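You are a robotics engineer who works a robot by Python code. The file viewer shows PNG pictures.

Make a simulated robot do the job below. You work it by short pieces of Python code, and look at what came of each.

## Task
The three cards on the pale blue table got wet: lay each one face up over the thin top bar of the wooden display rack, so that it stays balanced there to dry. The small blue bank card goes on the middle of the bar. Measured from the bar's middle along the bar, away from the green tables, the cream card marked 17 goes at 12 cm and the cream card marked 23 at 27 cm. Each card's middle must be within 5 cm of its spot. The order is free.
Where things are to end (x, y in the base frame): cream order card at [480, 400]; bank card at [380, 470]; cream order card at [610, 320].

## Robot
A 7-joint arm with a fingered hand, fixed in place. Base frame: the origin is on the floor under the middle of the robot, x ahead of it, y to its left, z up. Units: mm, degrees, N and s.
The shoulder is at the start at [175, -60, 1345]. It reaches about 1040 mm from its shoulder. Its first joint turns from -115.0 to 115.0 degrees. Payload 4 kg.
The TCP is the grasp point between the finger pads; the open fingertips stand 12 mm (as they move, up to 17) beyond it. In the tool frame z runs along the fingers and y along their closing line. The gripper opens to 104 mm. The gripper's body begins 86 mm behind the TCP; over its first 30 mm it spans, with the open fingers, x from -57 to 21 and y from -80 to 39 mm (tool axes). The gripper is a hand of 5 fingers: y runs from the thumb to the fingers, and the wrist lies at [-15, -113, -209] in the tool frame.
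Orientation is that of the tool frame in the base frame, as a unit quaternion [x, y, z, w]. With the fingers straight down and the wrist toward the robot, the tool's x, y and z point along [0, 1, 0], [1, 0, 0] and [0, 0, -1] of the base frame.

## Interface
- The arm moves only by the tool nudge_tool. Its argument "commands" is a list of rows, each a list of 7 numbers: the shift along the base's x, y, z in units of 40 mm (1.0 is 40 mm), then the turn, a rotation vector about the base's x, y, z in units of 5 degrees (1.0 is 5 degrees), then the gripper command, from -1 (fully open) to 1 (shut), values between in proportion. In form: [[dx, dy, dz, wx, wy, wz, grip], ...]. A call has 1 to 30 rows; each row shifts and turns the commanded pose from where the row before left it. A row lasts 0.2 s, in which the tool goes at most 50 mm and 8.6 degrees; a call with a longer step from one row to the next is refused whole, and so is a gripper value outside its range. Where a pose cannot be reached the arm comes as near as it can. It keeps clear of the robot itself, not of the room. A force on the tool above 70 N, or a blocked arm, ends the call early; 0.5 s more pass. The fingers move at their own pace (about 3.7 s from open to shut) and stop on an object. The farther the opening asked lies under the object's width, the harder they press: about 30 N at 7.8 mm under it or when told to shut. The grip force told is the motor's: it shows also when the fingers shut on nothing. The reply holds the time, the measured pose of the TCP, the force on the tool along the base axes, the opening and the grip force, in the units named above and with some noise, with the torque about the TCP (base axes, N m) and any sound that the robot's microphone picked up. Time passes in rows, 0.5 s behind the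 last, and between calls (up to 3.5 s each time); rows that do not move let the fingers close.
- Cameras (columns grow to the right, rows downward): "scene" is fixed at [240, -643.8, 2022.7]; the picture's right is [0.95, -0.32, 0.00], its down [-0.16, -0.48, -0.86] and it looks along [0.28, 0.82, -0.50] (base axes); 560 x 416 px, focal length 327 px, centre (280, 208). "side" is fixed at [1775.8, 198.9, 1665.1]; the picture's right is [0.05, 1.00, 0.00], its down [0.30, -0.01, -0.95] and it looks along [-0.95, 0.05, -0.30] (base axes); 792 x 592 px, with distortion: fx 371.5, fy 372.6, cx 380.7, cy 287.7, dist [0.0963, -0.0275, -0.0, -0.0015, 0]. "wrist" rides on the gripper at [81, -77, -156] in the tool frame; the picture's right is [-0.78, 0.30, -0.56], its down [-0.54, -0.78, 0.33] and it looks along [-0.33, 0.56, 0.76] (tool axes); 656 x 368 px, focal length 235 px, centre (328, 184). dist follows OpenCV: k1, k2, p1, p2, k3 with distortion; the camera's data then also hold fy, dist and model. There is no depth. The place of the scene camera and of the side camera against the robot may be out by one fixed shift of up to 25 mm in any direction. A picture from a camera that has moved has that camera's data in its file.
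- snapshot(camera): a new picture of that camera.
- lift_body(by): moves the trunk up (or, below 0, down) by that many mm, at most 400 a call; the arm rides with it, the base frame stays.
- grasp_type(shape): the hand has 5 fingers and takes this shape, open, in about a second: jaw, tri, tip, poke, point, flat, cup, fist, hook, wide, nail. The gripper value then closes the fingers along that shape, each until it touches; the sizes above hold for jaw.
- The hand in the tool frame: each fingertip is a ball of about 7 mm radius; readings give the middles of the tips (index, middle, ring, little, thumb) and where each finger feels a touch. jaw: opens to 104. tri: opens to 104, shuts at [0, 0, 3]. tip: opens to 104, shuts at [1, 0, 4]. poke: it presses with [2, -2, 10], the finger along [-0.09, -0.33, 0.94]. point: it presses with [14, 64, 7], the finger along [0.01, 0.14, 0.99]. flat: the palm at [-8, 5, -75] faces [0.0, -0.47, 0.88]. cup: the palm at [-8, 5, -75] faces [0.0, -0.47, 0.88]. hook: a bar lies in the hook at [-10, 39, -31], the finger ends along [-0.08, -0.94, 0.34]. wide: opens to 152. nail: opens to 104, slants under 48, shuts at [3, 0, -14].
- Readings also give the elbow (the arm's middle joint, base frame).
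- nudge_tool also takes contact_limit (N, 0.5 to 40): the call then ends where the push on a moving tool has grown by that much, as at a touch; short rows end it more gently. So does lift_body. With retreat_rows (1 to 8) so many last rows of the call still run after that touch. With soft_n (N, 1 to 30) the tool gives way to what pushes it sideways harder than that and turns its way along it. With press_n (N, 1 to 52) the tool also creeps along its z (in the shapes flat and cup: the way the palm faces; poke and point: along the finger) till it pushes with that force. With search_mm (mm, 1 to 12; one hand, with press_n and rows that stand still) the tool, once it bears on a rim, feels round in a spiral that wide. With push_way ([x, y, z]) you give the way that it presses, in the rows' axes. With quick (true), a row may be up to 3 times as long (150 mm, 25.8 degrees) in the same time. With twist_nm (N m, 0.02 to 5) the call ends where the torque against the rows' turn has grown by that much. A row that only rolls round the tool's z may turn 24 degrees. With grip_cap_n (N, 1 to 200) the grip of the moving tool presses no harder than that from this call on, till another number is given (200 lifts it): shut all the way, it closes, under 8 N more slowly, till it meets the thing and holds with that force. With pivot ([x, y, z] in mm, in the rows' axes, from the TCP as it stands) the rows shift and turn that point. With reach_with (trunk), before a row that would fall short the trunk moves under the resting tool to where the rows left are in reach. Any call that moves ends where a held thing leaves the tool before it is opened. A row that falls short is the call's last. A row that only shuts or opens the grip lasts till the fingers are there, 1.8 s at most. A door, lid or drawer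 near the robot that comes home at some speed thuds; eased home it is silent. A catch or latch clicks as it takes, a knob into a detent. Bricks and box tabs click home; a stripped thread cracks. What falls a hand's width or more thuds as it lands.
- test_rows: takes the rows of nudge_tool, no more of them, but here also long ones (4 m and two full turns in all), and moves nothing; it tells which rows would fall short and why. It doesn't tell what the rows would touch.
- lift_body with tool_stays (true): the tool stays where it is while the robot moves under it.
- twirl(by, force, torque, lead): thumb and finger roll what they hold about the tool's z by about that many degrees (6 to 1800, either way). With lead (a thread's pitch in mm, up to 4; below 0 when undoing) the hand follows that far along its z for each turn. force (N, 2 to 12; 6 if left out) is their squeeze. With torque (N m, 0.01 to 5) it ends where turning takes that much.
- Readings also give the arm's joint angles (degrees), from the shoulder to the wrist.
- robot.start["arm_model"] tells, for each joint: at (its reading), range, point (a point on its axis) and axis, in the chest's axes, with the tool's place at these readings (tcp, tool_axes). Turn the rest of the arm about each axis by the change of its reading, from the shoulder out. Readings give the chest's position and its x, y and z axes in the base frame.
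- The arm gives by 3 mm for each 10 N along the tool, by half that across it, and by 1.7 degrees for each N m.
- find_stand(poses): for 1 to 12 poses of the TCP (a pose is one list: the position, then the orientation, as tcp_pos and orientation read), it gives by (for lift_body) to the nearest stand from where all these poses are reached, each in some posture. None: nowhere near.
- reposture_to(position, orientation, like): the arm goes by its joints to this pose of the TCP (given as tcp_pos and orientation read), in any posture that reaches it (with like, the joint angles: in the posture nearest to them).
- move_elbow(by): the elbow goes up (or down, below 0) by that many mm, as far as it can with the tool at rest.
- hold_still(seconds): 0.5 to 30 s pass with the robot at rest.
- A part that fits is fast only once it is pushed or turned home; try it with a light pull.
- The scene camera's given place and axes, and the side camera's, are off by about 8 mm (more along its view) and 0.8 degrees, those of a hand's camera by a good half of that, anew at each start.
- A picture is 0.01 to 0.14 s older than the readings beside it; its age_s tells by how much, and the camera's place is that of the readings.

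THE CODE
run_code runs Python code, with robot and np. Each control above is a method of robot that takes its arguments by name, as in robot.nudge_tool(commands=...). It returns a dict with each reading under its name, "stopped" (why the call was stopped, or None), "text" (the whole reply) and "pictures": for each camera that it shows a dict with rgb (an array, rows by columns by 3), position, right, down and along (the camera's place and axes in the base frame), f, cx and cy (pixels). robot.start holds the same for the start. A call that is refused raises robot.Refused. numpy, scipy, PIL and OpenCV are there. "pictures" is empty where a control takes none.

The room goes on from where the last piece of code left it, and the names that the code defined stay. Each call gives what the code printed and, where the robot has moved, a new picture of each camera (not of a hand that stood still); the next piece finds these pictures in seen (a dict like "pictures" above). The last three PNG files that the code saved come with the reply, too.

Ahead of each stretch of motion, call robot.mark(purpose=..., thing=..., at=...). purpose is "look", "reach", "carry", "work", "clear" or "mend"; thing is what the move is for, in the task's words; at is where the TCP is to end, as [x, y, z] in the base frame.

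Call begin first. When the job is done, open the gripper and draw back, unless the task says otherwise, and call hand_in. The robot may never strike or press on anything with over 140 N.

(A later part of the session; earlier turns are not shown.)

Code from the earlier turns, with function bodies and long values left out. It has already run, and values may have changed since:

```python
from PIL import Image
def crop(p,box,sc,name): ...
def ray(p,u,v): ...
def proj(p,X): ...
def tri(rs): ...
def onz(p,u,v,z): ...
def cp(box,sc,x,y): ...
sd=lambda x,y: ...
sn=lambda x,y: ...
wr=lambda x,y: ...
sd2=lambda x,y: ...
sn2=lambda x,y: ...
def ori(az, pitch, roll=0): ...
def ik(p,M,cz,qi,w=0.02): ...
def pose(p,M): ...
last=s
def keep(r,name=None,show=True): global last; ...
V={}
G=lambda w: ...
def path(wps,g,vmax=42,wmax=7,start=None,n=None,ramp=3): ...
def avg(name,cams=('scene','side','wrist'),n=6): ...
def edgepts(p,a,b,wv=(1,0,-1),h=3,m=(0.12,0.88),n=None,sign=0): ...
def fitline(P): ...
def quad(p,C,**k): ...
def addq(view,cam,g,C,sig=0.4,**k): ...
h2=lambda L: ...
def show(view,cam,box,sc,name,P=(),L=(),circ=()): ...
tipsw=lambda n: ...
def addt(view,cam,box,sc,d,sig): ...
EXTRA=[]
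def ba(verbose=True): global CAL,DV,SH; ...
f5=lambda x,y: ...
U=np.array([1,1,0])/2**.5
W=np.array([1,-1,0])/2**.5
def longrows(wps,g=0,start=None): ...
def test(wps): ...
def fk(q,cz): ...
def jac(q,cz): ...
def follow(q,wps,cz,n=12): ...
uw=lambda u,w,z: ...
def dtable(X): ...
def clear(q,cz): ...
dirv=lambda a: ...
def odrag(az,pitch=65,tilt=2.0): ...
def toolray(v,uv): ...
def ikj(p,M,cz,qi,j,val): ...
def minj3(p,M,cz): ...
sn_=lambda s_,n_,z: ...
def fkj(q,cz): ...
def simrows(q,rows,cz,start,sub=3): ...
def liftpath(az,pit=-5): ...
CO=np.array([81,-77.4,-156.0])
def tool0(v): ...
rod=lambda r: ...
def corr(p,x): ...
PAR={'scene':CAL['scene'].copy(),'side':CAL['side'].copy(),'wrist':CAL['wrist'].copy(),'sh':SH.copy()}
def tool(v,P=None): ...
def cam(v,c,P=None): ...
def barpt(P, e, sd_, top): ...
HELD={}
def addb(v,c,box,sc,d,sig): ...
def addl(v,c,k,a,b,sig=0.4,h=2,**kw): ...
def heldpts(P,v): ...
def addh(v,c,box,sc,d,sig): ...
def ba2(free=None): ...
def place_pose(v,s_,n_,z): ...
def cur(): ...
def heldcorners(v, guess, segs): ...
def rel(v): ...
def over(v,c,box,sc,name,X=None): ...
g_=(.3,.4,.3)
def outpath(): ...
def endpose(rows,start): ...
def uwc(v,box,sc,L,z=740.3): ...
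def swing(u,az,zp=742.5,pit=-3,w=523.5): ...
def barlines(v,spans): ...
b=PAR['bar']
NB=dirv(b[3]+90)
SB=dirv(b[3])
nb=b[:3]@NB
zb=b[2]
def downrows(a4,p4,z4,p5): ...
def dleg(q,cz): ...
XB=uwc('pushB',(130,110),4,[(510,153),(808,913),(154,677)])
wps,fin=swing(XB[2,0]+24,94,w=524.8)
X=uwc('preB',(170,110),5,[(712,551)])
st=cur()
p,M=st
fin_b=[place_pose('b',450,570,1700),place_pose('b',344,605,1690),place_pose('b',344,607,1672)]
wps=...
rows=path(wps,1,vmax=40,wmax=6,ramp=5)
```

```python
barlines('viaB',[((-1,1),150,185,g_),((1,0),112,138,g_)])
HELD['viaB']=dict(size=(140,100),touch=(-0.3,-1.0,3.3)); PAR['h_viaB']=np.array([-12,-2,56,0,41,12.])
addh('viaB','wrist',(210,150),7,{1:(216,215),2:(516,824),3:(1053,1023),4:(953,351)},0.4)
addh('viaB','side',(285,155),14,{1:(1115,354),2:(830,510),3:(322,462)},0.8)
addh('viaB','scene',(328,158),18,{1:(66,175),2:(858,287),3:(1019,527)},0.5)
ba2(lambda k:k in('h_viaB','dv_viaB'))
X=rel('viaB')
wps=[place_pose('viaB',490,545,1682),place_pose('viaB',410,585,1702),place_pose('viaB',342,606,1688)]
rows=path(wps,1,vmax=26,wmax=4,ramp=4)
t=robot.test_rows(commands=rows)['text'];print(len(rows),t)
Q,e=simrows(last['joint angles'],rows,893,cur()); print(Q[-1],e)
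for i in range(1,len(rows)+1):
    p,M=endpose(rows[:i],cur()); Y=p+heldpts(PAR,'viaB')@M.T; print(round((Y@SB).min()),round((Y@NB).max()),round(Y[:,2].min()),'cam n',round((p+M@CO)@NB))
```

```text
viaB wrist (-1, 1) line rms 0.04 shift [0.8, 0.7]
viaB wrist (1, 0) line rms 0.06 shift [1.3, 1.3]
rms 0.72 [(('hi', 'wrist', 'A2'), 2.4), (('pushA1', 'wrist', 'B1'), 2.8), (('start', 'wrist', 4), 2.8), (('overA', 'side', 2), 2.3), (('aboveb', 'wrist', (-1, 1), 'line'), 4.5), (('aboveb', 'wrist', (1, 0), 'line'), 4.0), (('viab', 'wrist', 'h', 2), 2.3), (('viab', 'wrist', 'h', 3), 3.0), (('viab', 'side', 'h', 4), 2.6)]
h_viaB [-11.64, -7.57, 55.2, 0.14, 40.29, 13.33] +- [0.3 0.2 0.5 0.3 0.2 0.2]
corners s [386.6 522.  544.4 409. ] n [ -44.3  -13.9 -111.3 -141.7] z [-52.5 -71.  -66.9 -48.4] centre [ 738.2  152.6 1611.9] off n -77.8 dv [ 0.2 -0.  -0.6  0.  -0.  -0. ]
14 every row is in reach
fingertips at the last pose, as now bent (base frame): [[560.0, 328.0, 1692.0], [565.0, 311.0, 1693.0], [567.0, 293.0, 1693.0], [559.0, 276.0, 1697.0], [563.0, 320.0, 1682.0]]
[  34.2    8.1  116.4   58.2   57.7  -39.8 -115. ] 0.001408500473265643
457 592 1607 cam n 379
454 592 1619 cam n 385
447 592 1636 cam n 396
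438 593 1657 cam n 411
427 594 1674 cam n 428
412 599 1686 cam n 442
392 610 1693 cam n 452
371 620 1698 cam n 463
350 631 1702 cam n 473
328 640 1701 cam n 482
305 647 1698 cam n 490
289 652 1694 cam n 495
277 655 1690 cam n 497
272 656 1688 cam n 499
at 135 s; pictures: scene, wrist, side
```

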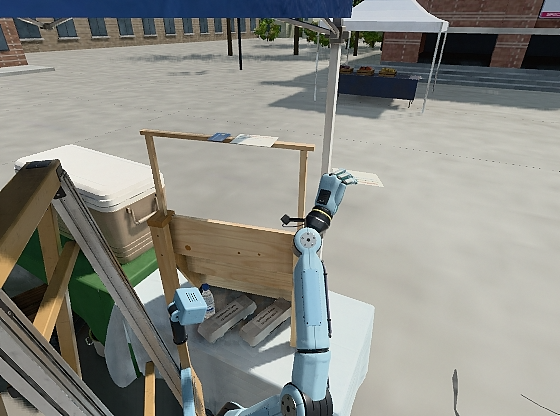

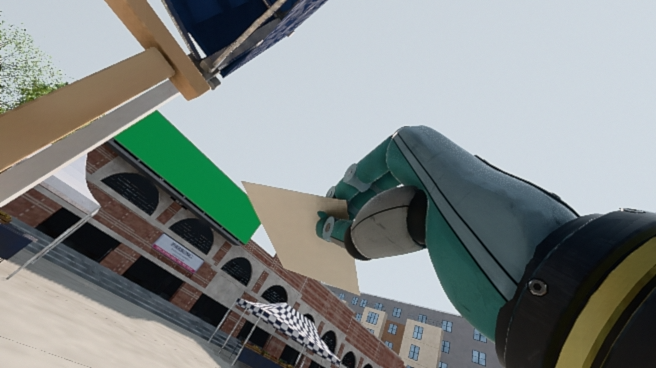

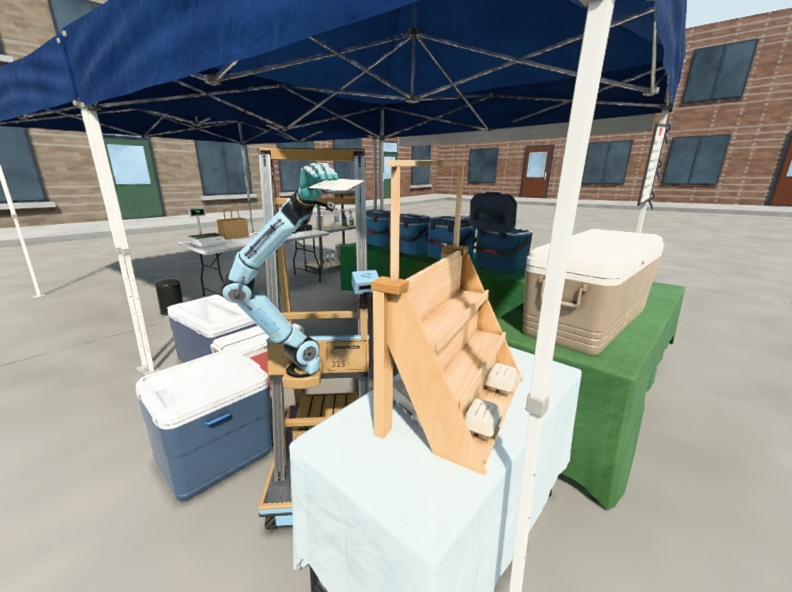

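```python
keep(robot.nudge_tool(commands=rows),'aboveB')
avg('aboveB')
p,M=tool('aboveB'); X=p+heldpts(PAR,'viaB')@M.T
over('aboveB','wrist',(180,100,400,310),5,'a.png',X)
show('aboveB','side',(350,130,440,185),14,'b.png')
show('aboveB','scene',(262,120,332,162),18,'c.png')
print(X[:,2]-zb,(X.mean(0)-PAR['bar'][:3])@NB)
```

```text
aboveB {'stopped': None, 'time_s': 138.4, 'tcp_pos': [558.2, 319.4, 1688.2], 'orientation': [0.342, 0.587, 0.542, 0.495], 'force': [-0.6, 0.6, -0.1], 'moment': [0.01, -0.02, 0.01], 'opening': 0.0, 'gripper_force': 10.7, 'fingertips': [[5.8, 4.4, 3.9], [-10.5, 2.8, 3.5], [-28.5, -1.5, -0.2], [-43.3, 0.9, -11.2], [-0.1, -7.0, 3.5]], 'touch': [[6.7, 1.8, 4.1], [-10.0, -3.9, 4.3], [-25.4, -6.3, 1.4], None, [-0.3, -0.6, 3.5]], 'joint angles': [36.2, 7.4, 117.5, 58.0, 59.0, -39.3, -114.9], 'elbow': [307.7, -52.6, 1317.8], "joints allow a turn about the tool's z of": [50.0, -20.0], 'chest position': [258.7, -0.6, 892.8]}
[16.2 15.7 15.8 16.3] -0.431087722964222
at 138 s; pictures: scene, wrist, side, a.png, b.png, c.png
```

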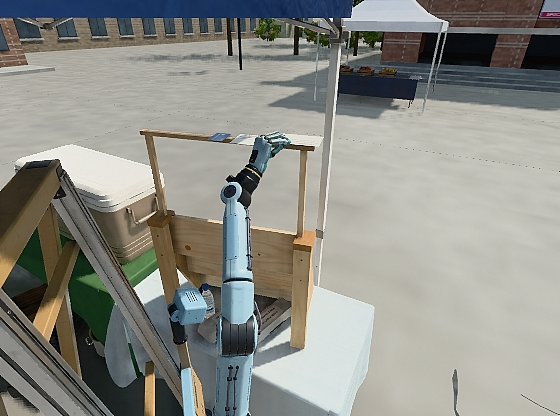

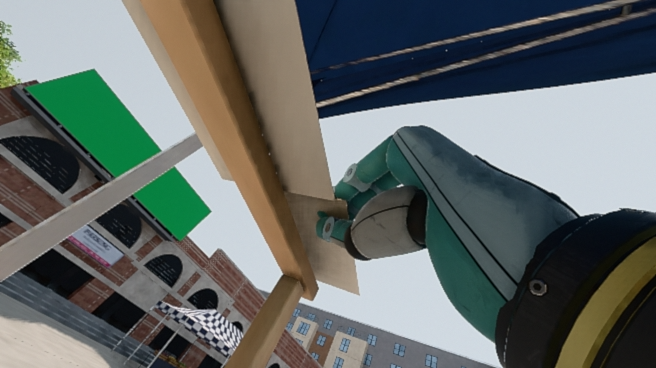

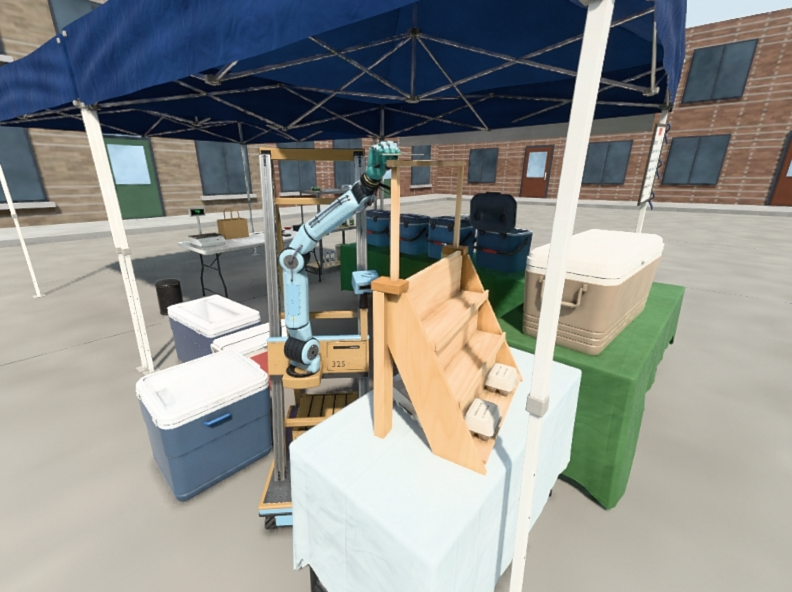

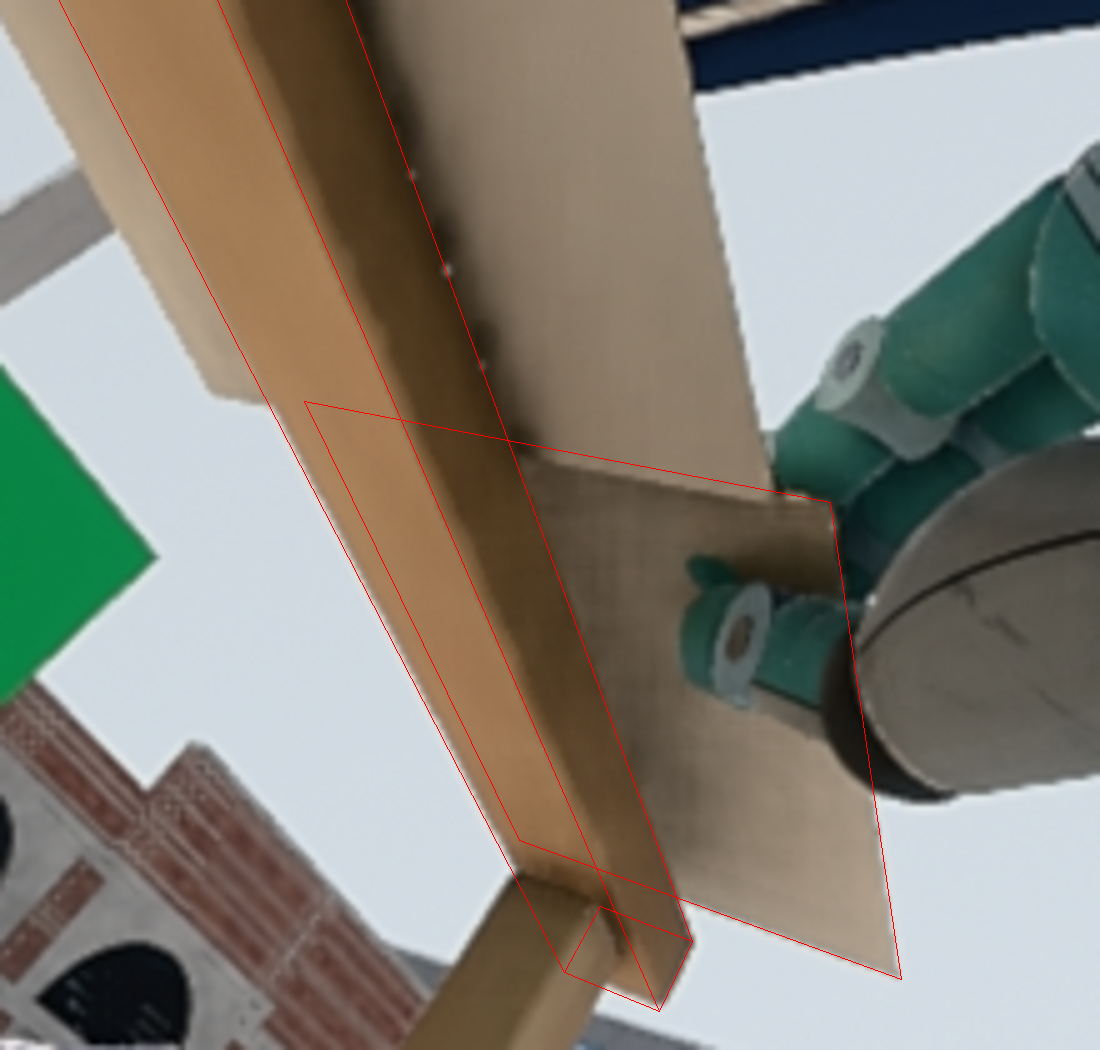

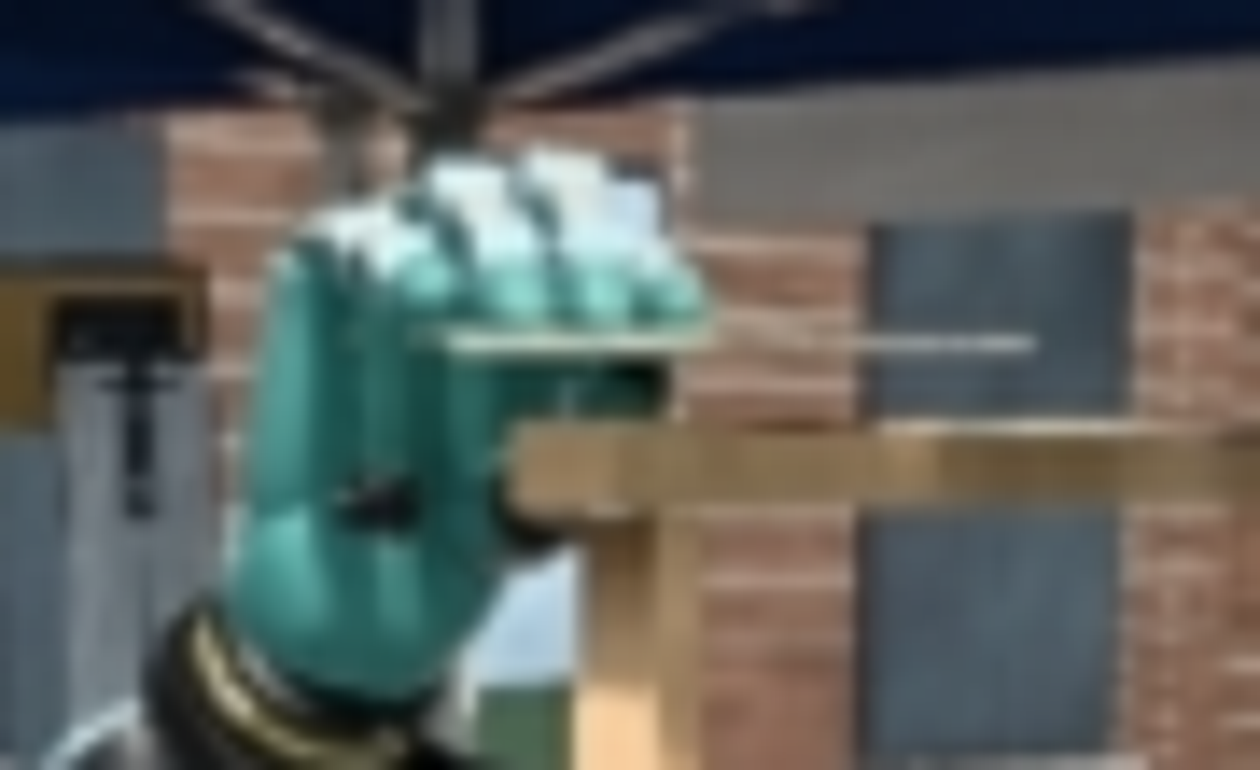

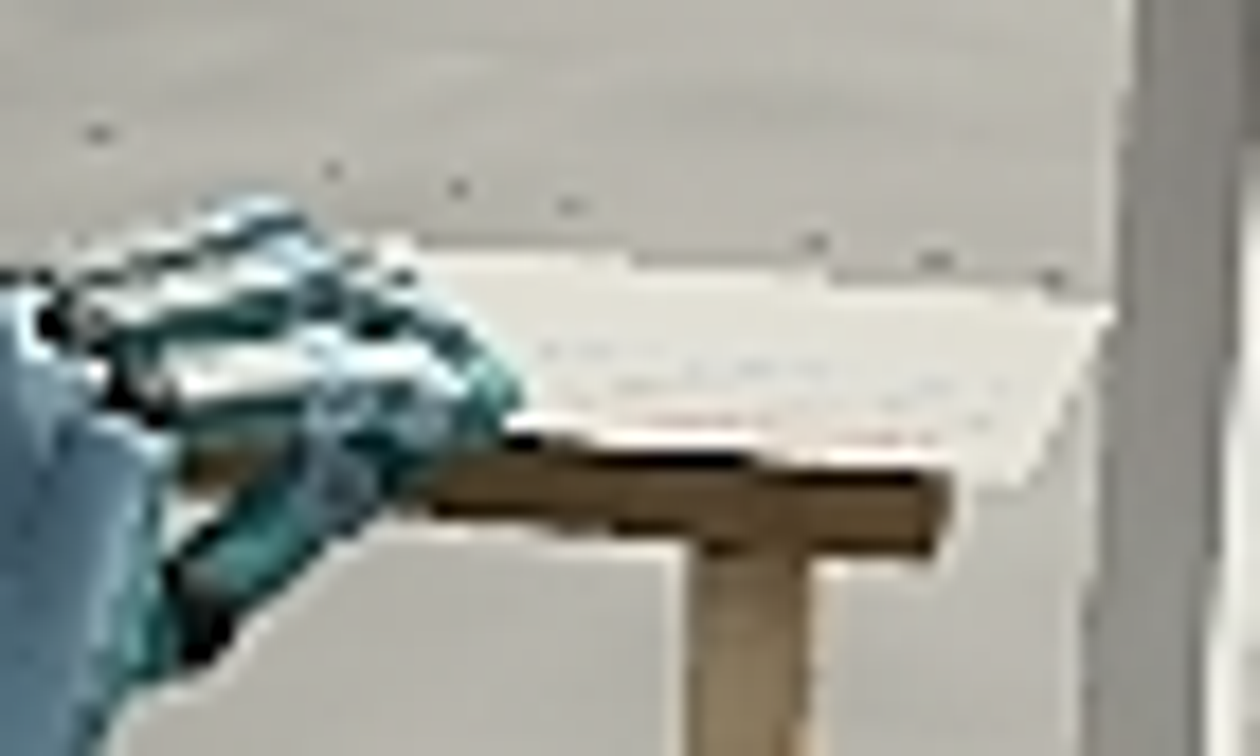

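```python
c=cam('aboveB','wrist')
for xy in ((213,393),(774,506)):
    Y=onz(c,*cp((180,100),5,*xy),zb+.2)-b[:3]; print('card17 corner',Y@SB,Y@NB)
barlines('aboveB',[((1,0),238,280,g_)])
addb('aboveB','wrist',(180,100),5,{(1,-1,1):(694,942),(1,-1,0):(660,1008)},0.6)
HELD['aboveB']=dict(size=(140,100),touch=(-0.3,-0.8,3.3)); PAR['h_aboveB']=PAR['h_viaB'].copy()
EXTRA.append(lambda P,C:(P['h_aboveB']-P['h_viaB'])/[.2,.5,.2,.5,.2,.5])
addh('aboveB','wrist',(180,100),5,{3:(899,979),4:(832,501)},0.5)
addh('aboveB','side',(350,130),14,{3:(400,338),1:(1038,343)},0.7)
addh('aboveB','scene',(262,120),18,{2:(1115,306),3:(1020,486)},0.7)
ba2(lambda k:k in('h_aboveB','dv_aboveB'))
X=rel('aboveB')
if abs((X.mean(0)-b[:3])@NB)<4:
    tg=place_pose('aboveB',342,nb,zb+0.6)
    print(tg[0]-tool('aboveB')[0])
    keep(robot.nudge_tool(commands=path([tg],1,vmax=4,ramp=3,start=tool('aboveB'))),'lowB')
    avg('lowB')
    p,M=tool('lowB'); X=p+heldpts(PAR,'aboveB')@M.T
    over('lowB','wrist',(180,100,400,310),5,'a.png',X)
    show('lowB','side',(350,130,440,185),14,'b.png')
    show('lowB','scene',(262,120,332,162),18,'c.png')
    print(X[:,2]-zb,X.mean(0)@NB-nb)
```

```text
card17 corner 185.00976612318846 47.16261802102428
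card17 corner 185.54109006649352 -50.9062726457637
aboveB wrist (1, 0) line rms 0.07 shift [0.5, 0.7]
rms 0.83 [(('hi', 'wrist', 'A2'), 2.4), (('pushA1', 'wrist', 'B1'), 2.8), (('start', 'wrist', 4), 2.8), (('overA', 'side', 2), 2.3), (('aboveb', 'wrist', (-1, 1), 'line'), 4.5), (('aboveb', 'wrist', (1, 0), 'line'), 4.0), (('viab', 'wrist', 'h', 2), 2.3), (('viab', 'wrist', 'h', 3), 3.0), (('viab', 'side', 'h', 4), 2.6), (('aboveB', 'side', 'h', 3), 10.0)]
h_aboveB [-11.58, -7.44, 55.23, 0.11, 40.38, 13.43] +- [0.2 0.3 0.2 0.4 0.2 0.3]
corners s [199.4 339.4 339.7 199.7] n [ 49.7  50.1 -49.9 -50.3] z [16.1 15.4 15.4 16.1] centre [ 615.5  324.1 1687.3] off n -0.1 dv [ 0.2  0.2 -0.3  0.   0.   0. ]
[  0.3   0.1 -15.4]
lowB {'stopped': None, 'time_s': 139.7, 'tcp_pos': [558.5, 320.9, 1672.5], 'orientation': [0.342, 0.584, 0.54, 0.501], 'force': [-0.2, -0.4, -0.2], 'moment': [-0.01, 0.0, 0.01], 'opening': 0.0, 'gripper_force': 9.9, 'fingertips': [[5.8, 4.4, 3.9], [-10.5, 2.8, 3.5], [-28.5, -1.5, -0.2], [-43.3, 0.9, -11.2], [-0.1, -7.0, 3.5]], 'touch': [[7.8, 0.2, 3.5], [-9.4, -3.9, 4.3], [-24.9, -6.3, 1.6], None, [-1.8, -1.0, 3.3]], 'joint angles': [37.1, 10.3, 122.6, 62.7, 52.8, -43.2, -113.2], 'elbow': [323.1, -65.1, 1314.6], "joints allow a turn about the tool's z of": [60.0, -20.0], 'chest position': [258.7, -0.6, 892.8]}
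[0.9 1.3 1.2 0.8] 0.16326561952485008
at 140 s; pictures: scene, wrist, side, a.png, b.png, c.png
```

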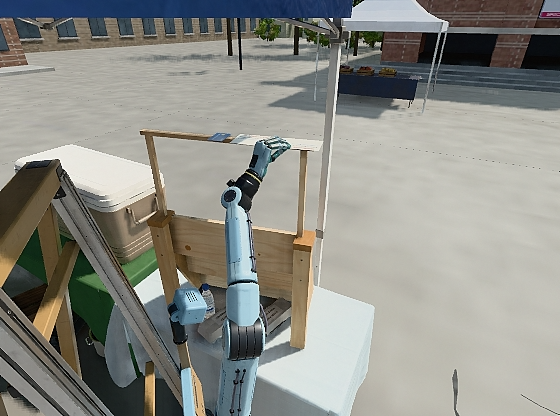

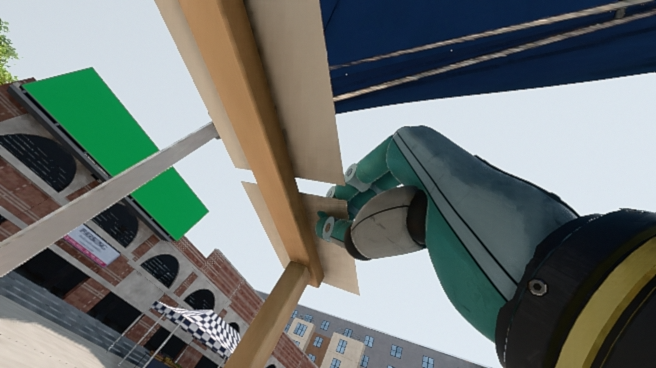

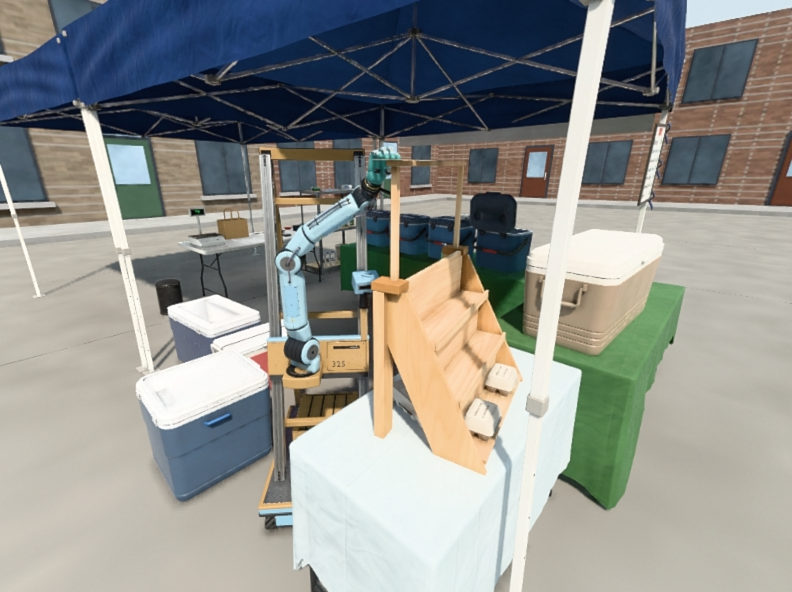

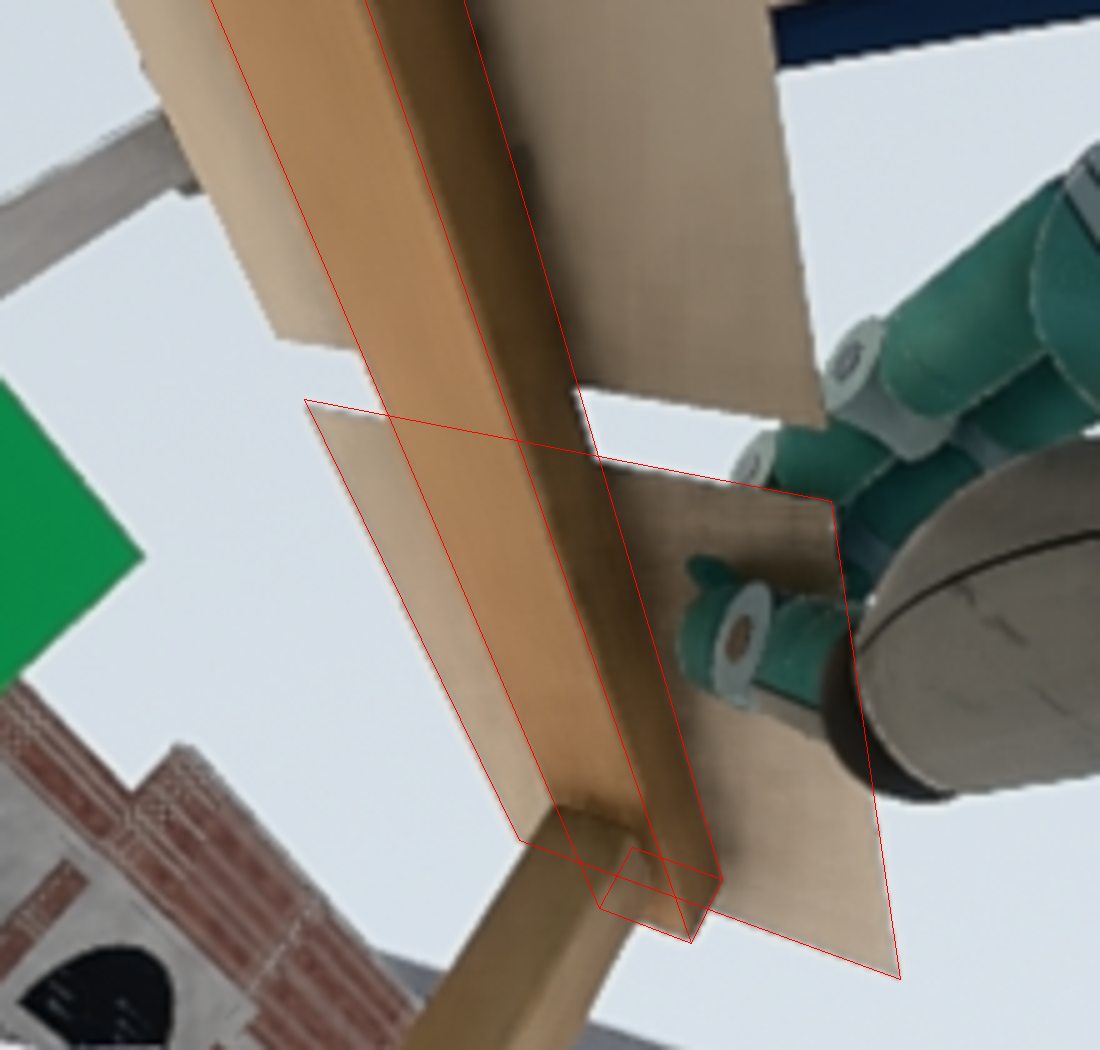

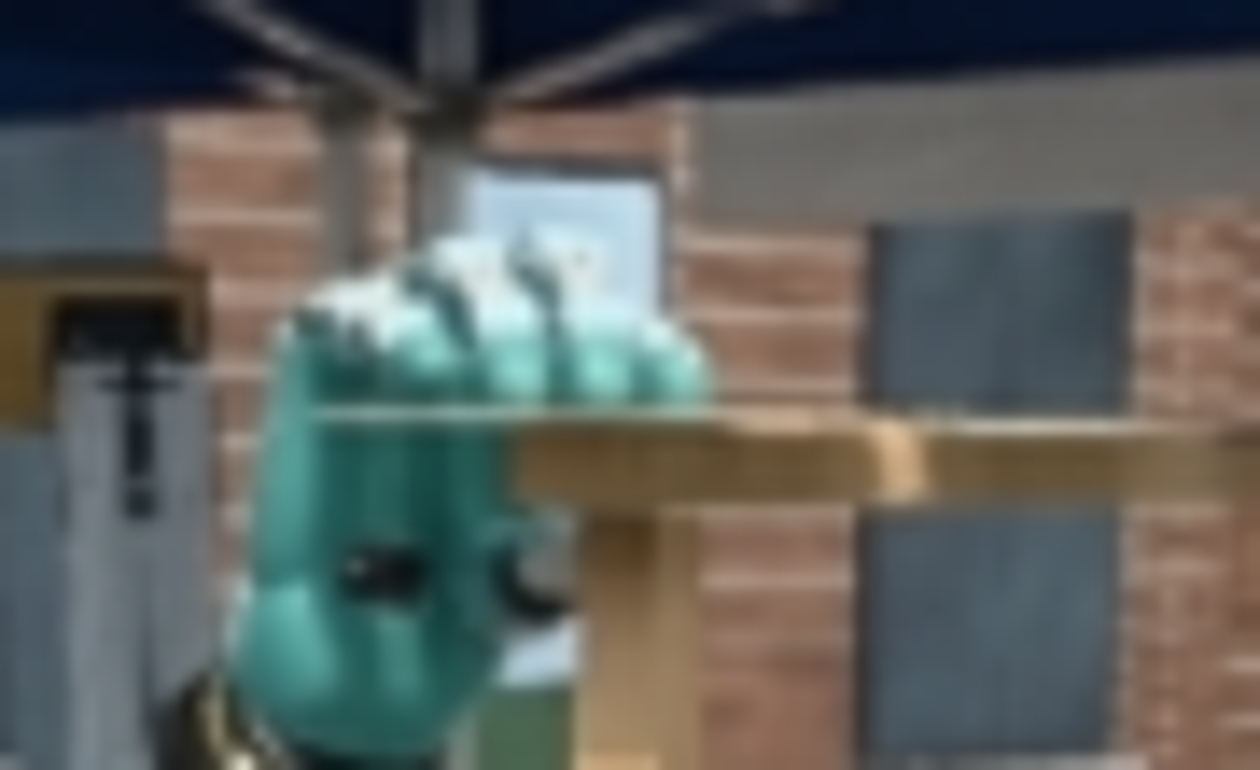

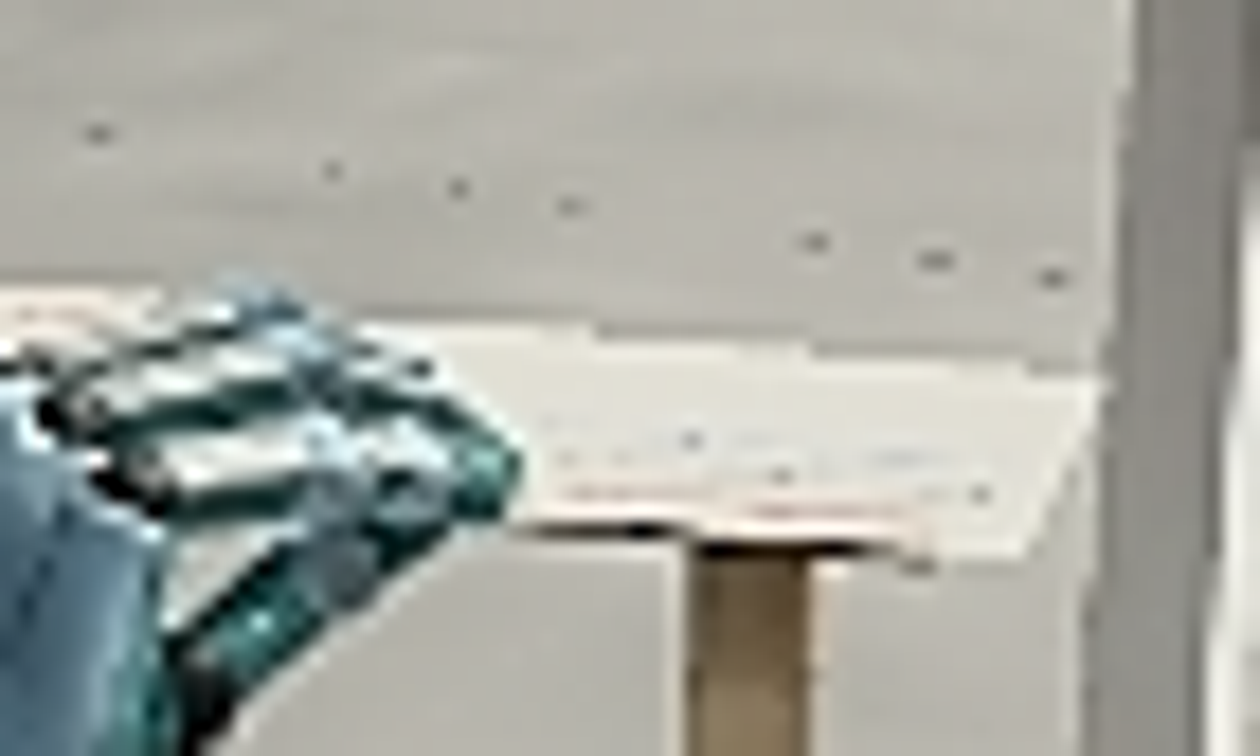

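```python
keep(robot.nudge_tool(commands=[[0,0,-0.9/40,0,0,0,1]]),'setB')
robot.mark(purpose='clear',thing='cream card marked 23',at=[float(x) for x in sn_(470,430,1580)])
keep(robot.nudge_tool(commands=[[0,0,0,0,0,0,G(28)]]),'relB')
avg('relB')
over('relB','wrist',(180,100,400,310),5,'a.png',X)
show('relB','side',(350,130,440,185),14,'b.png')
show('relB','scene',(262,120,332,162),18,'c.png')
st=cur();p,M=st
r0=path([(p-26*NB+2*SB,M),(p-50*NB+12*SB-[0,0,2],M)],G(28),vmax=11,ramp=2)[:-1]
r1=path([(sn_(380,480,1640),ori(18,0,-9)),(sn_(470,430,1580),ori(20,0,-4))],[G(28),G(70),-1],vmax=22,ramp=3,start=endpose(r0,st))
rows=r0+r1
print(len(rows),robot.test_rows(commands=rows)['text'][:200])
Q,e=simrows(last['joint angles'],rows,893,st); print(Q[::3],e)
```

```text
setB {'stopped': None, 'time_s': 140.2, 'tcp_pos': [559.8, 319.8, 1672.5], 'orientation': [0.343, 0.584, 0.539, 0.501], 'force': [0.3, -1.1, 1.2], 'moment': [0.0, 0.0, 0.05], 'opening': 0.0, 'gripper_force': 9.6, 'fingertips': [[5.8, 4.4, 3.9], [-10.5, 2.8, 3.5], [-28.5, -1.5, -0.2], [-43.3, 0.9, -11.2], [-0.1, -7.0, 3.5]], 'touch': [[6.9, 0.8, 4.6], [-10.4, -3.6, 3.2], [-25.1, -5.6, 1.2], None, [-0.7, -0.5, 2.5]], 'joint angles': [37.2, 10.6, 123.1, 63.1, 52.4, -43.5, -113.2], 'elbow': [323.9, -66.8, 1315.7], "joints allow a turn about the tool's z of": [60.0, -30.0], 'chest position': [258.7, -0.6, 892.8]}
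relB {'stopped': None, 'time_s': 141.8, 'tcp_pos': [559.7, 320.0, 1672.3], 'orientation': [0.342, 0.584, 0.54, 0.5], 'force': [0.5, -0.5, -0.2], 'mean force': [-0.12, 0.12, 0.37], 'moment': [0.0, 0.03, -0.03], 'opening': 26.4, 'gripper_force': 0.1, 'fingertips': [[6.5, 20.3, 4.0], [-10.6, 20.1, 4.8], [-28.4, 21.9, 0.6], [-42.8, 23.8, -11.9], [-0.1, -21.9, 2.8]], 'joint angles': [37.2, 10.6, 123.1, 63.1, 52.4, -43.5, -113.2], 'elbow': [323.9, -66.8, 1315.7], "joints allow a turn about the tool's z of": [60.0, -30.0], 'chest position': [258.7, -0.6, 892.8]}
17 would fall short: row 10, 11, 12, 13, 14, 15, 16, 17 (row 10: joint 3 at its end (1 is at the shoulder); short by 12.0 mm and 1.0 degrees; the last pose is in reach with the trunk moved by -150.0 mm; 
[[  37.6   11.7  125.    63.9   51.6  -44.3 -113.9]
 [  40.1   17.   135.5   67.9   48.4  -48.9 -118.9]
 [  42.1   21.6  141.3   71.6   47.4  -51.5 -121.3]
 [  36.9   32.   147.    77.9   44.7  -58.9 -128. ]
 [-112.    42.6 -147.    96.9  -24.1  -45.    71.5]
 [-112.    37.9 -147.    91.5  -40.8  -43.9   89.2]] 155.0185120867388
at 142 s; pictures: scene, wrist, side, a.png, b.png, c.png
```

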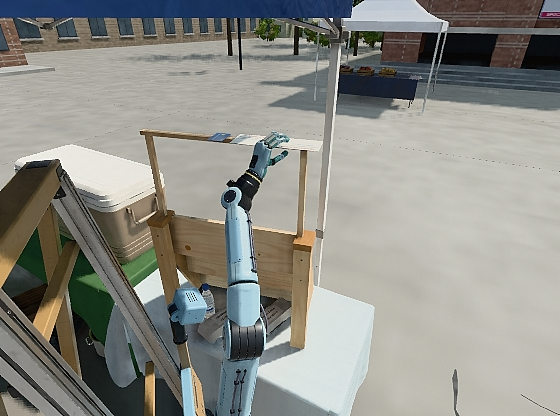

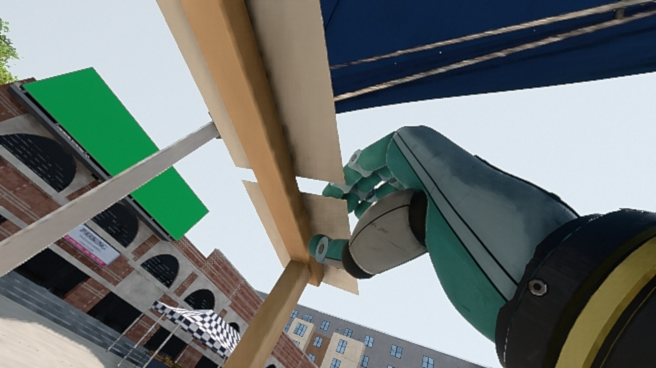

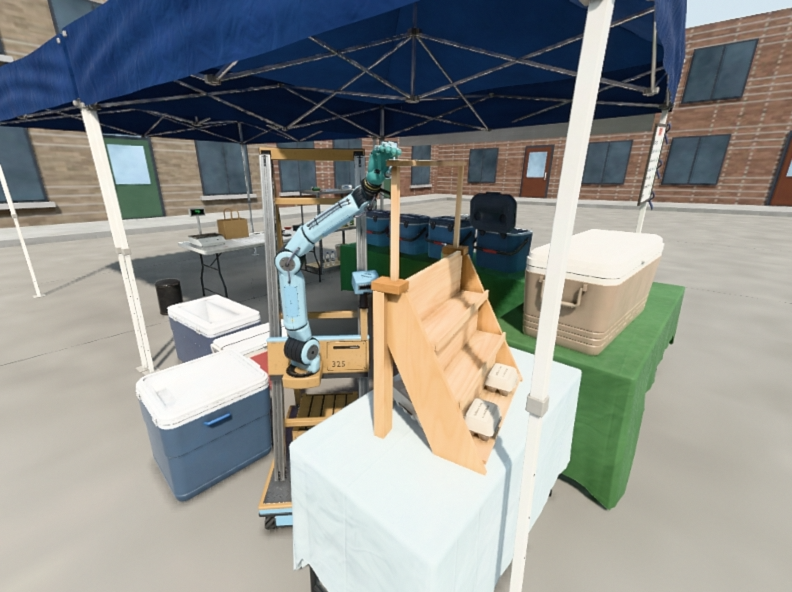

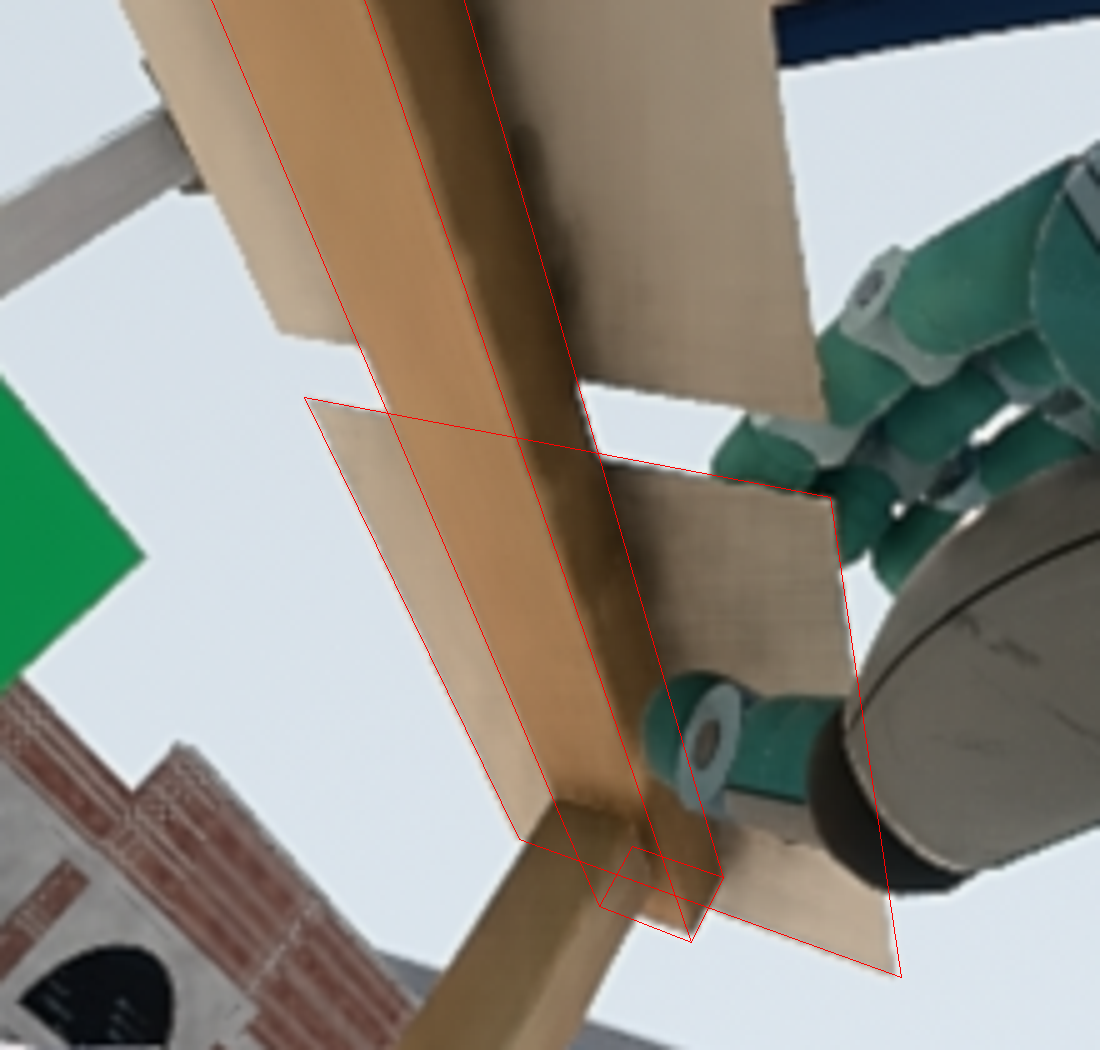

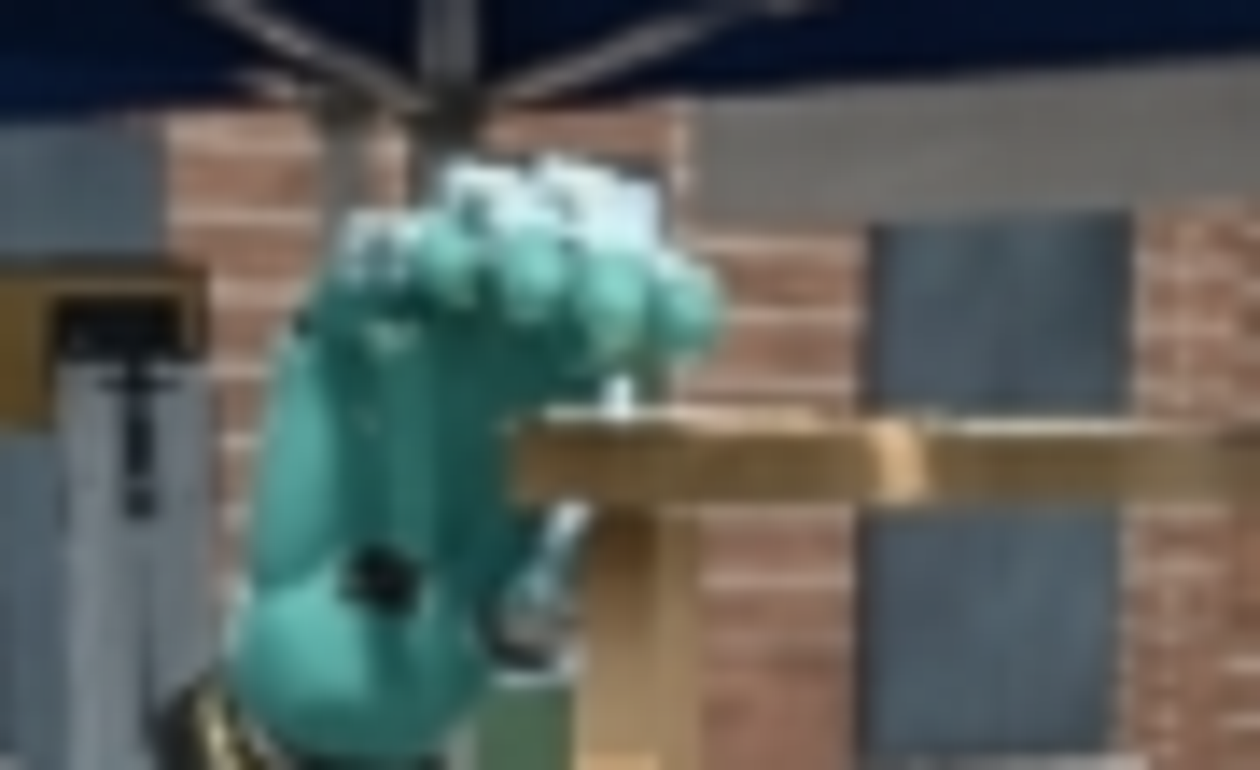

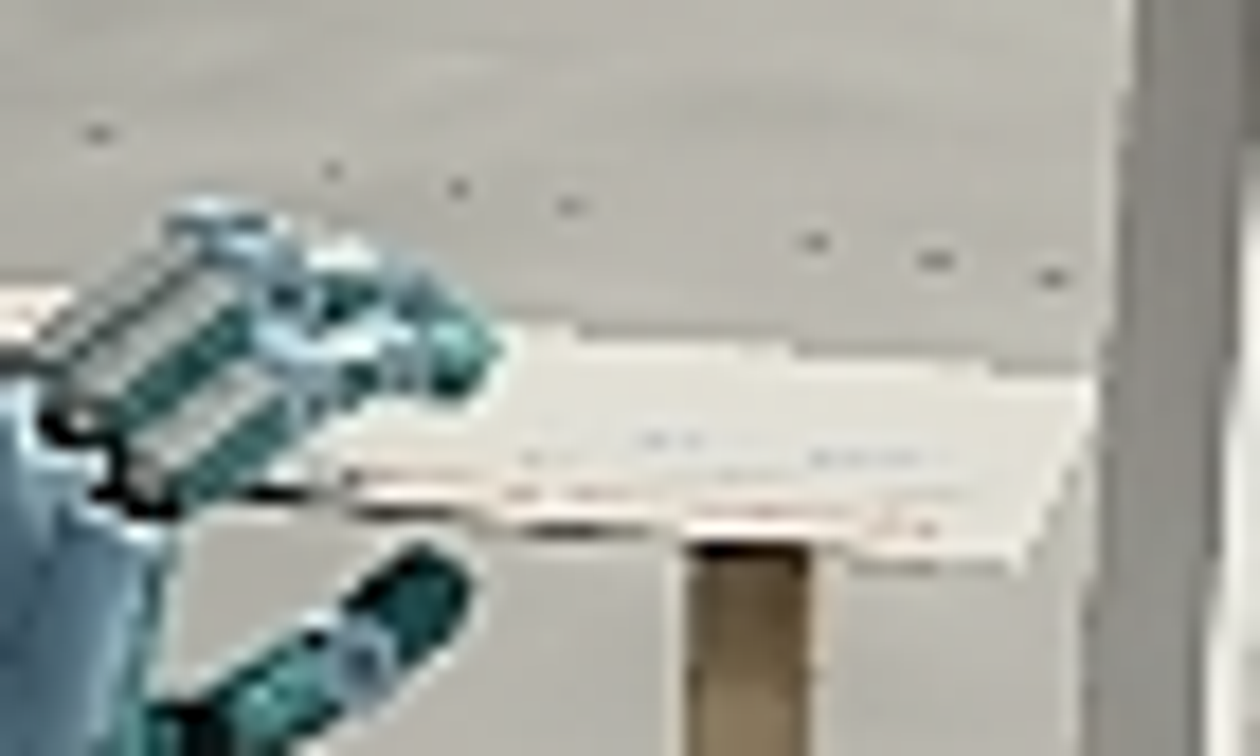

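```python
r1=path([(sn_(410,505,1645),ori(20,0,-8)),(sn_(570,465,1540),ori(30,0,-4))],[G(28),G(70),-1],vmax=28,ramp=3,start=endpose(r0,st))
rows=r0+r1
for r in r1[1:]: r[6]=-1.0
t=robot.test_rows(commands=rows)['text'];print(len(rows),t[:100])
Q,e=simrows(last['joint angles'],rows,893,st); print(Q[::3],e)
if 'every row' in t and e<1:
    robot.mark(purpose='clear',thing='cream card marked 23',at=[float(x) for x in sn_(570,465,1540)])
    keep(robot.nudge_tool(commands=rows),'end')
    avg('end')
    show('end','scene',(195,118,335,168),10,'a.png')
    show('end','side',(360,140,480,185),11,'b.png')
    d=np.abs(V['end']['pics']['side']['rgbf']-V['overA']['pics']['side']['rgbf']).mean(2); d2=np.abs(V['end']['pics']['scene']['rgbf']-V['bg']['pics']['scene']['rgbf']).mean(2)
    im=np.zeros((592,792+560));im[:,:792]=d;im[:416,792:]=d2
    Image.fromarray(np.clip(im*4,0,255).astype(np.uint8)).save('c.png')
```

```text
18 every row is in reach
fingertips at the last pose, as now bent (base frame): [[730.0, 90.0, 1560.0],
[[  37.6   11.7  125.    63.9   51.6  -44.3 -113.9]
 [  40.1   17.   135.5   67.9   48.4  -48.9 -118.9]
 [  41.6   21.7  139.6   70.7   47.6  -49.8 -120.6]
 [  44.    30.8  142.8   75.2   48.3  -48.6 -121.3]
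 [  46.2   41.9  144.7   82.6   45.   -43.9 -119.6]
 [  47.8   53.   145.2   89.6   42.1  -39.1 -118.3]] 0.00022178012636227655
end {'stopped': None, 'time_s': 146.7, 'tcp_pos': [730.0, 81.1, 1539.9], 'orientation': [0.331, 0.626, 0.6, 0.373], 'force': [-0.3, -0.8, 0.1], 'moment': [0.01, -0.03, 0.0], 'opening': 102.0, 'gripper_force': 0.1, 'fingertips': [[6.0, 57.6, 3.1], [-11.1, 59.4, 4.4], [-28.5, 60.6, 0.5], [-43.4, 56.6, -18.5], [0.4, -60.0, 2.4]], 'joint angles': [53.3, 53.8, 142.9, 92.0, 40.7, -33.7, -111.3], 'elbow': [470.7, -304.6, 1169.8], "joints allow a turn about the tool's z of": [170.0, -120.0], 'chest position': [258.2, -1.5, 893.3]}
at 147 s; pictures: scene, wrist, side, a.png, b.png, c.png
```

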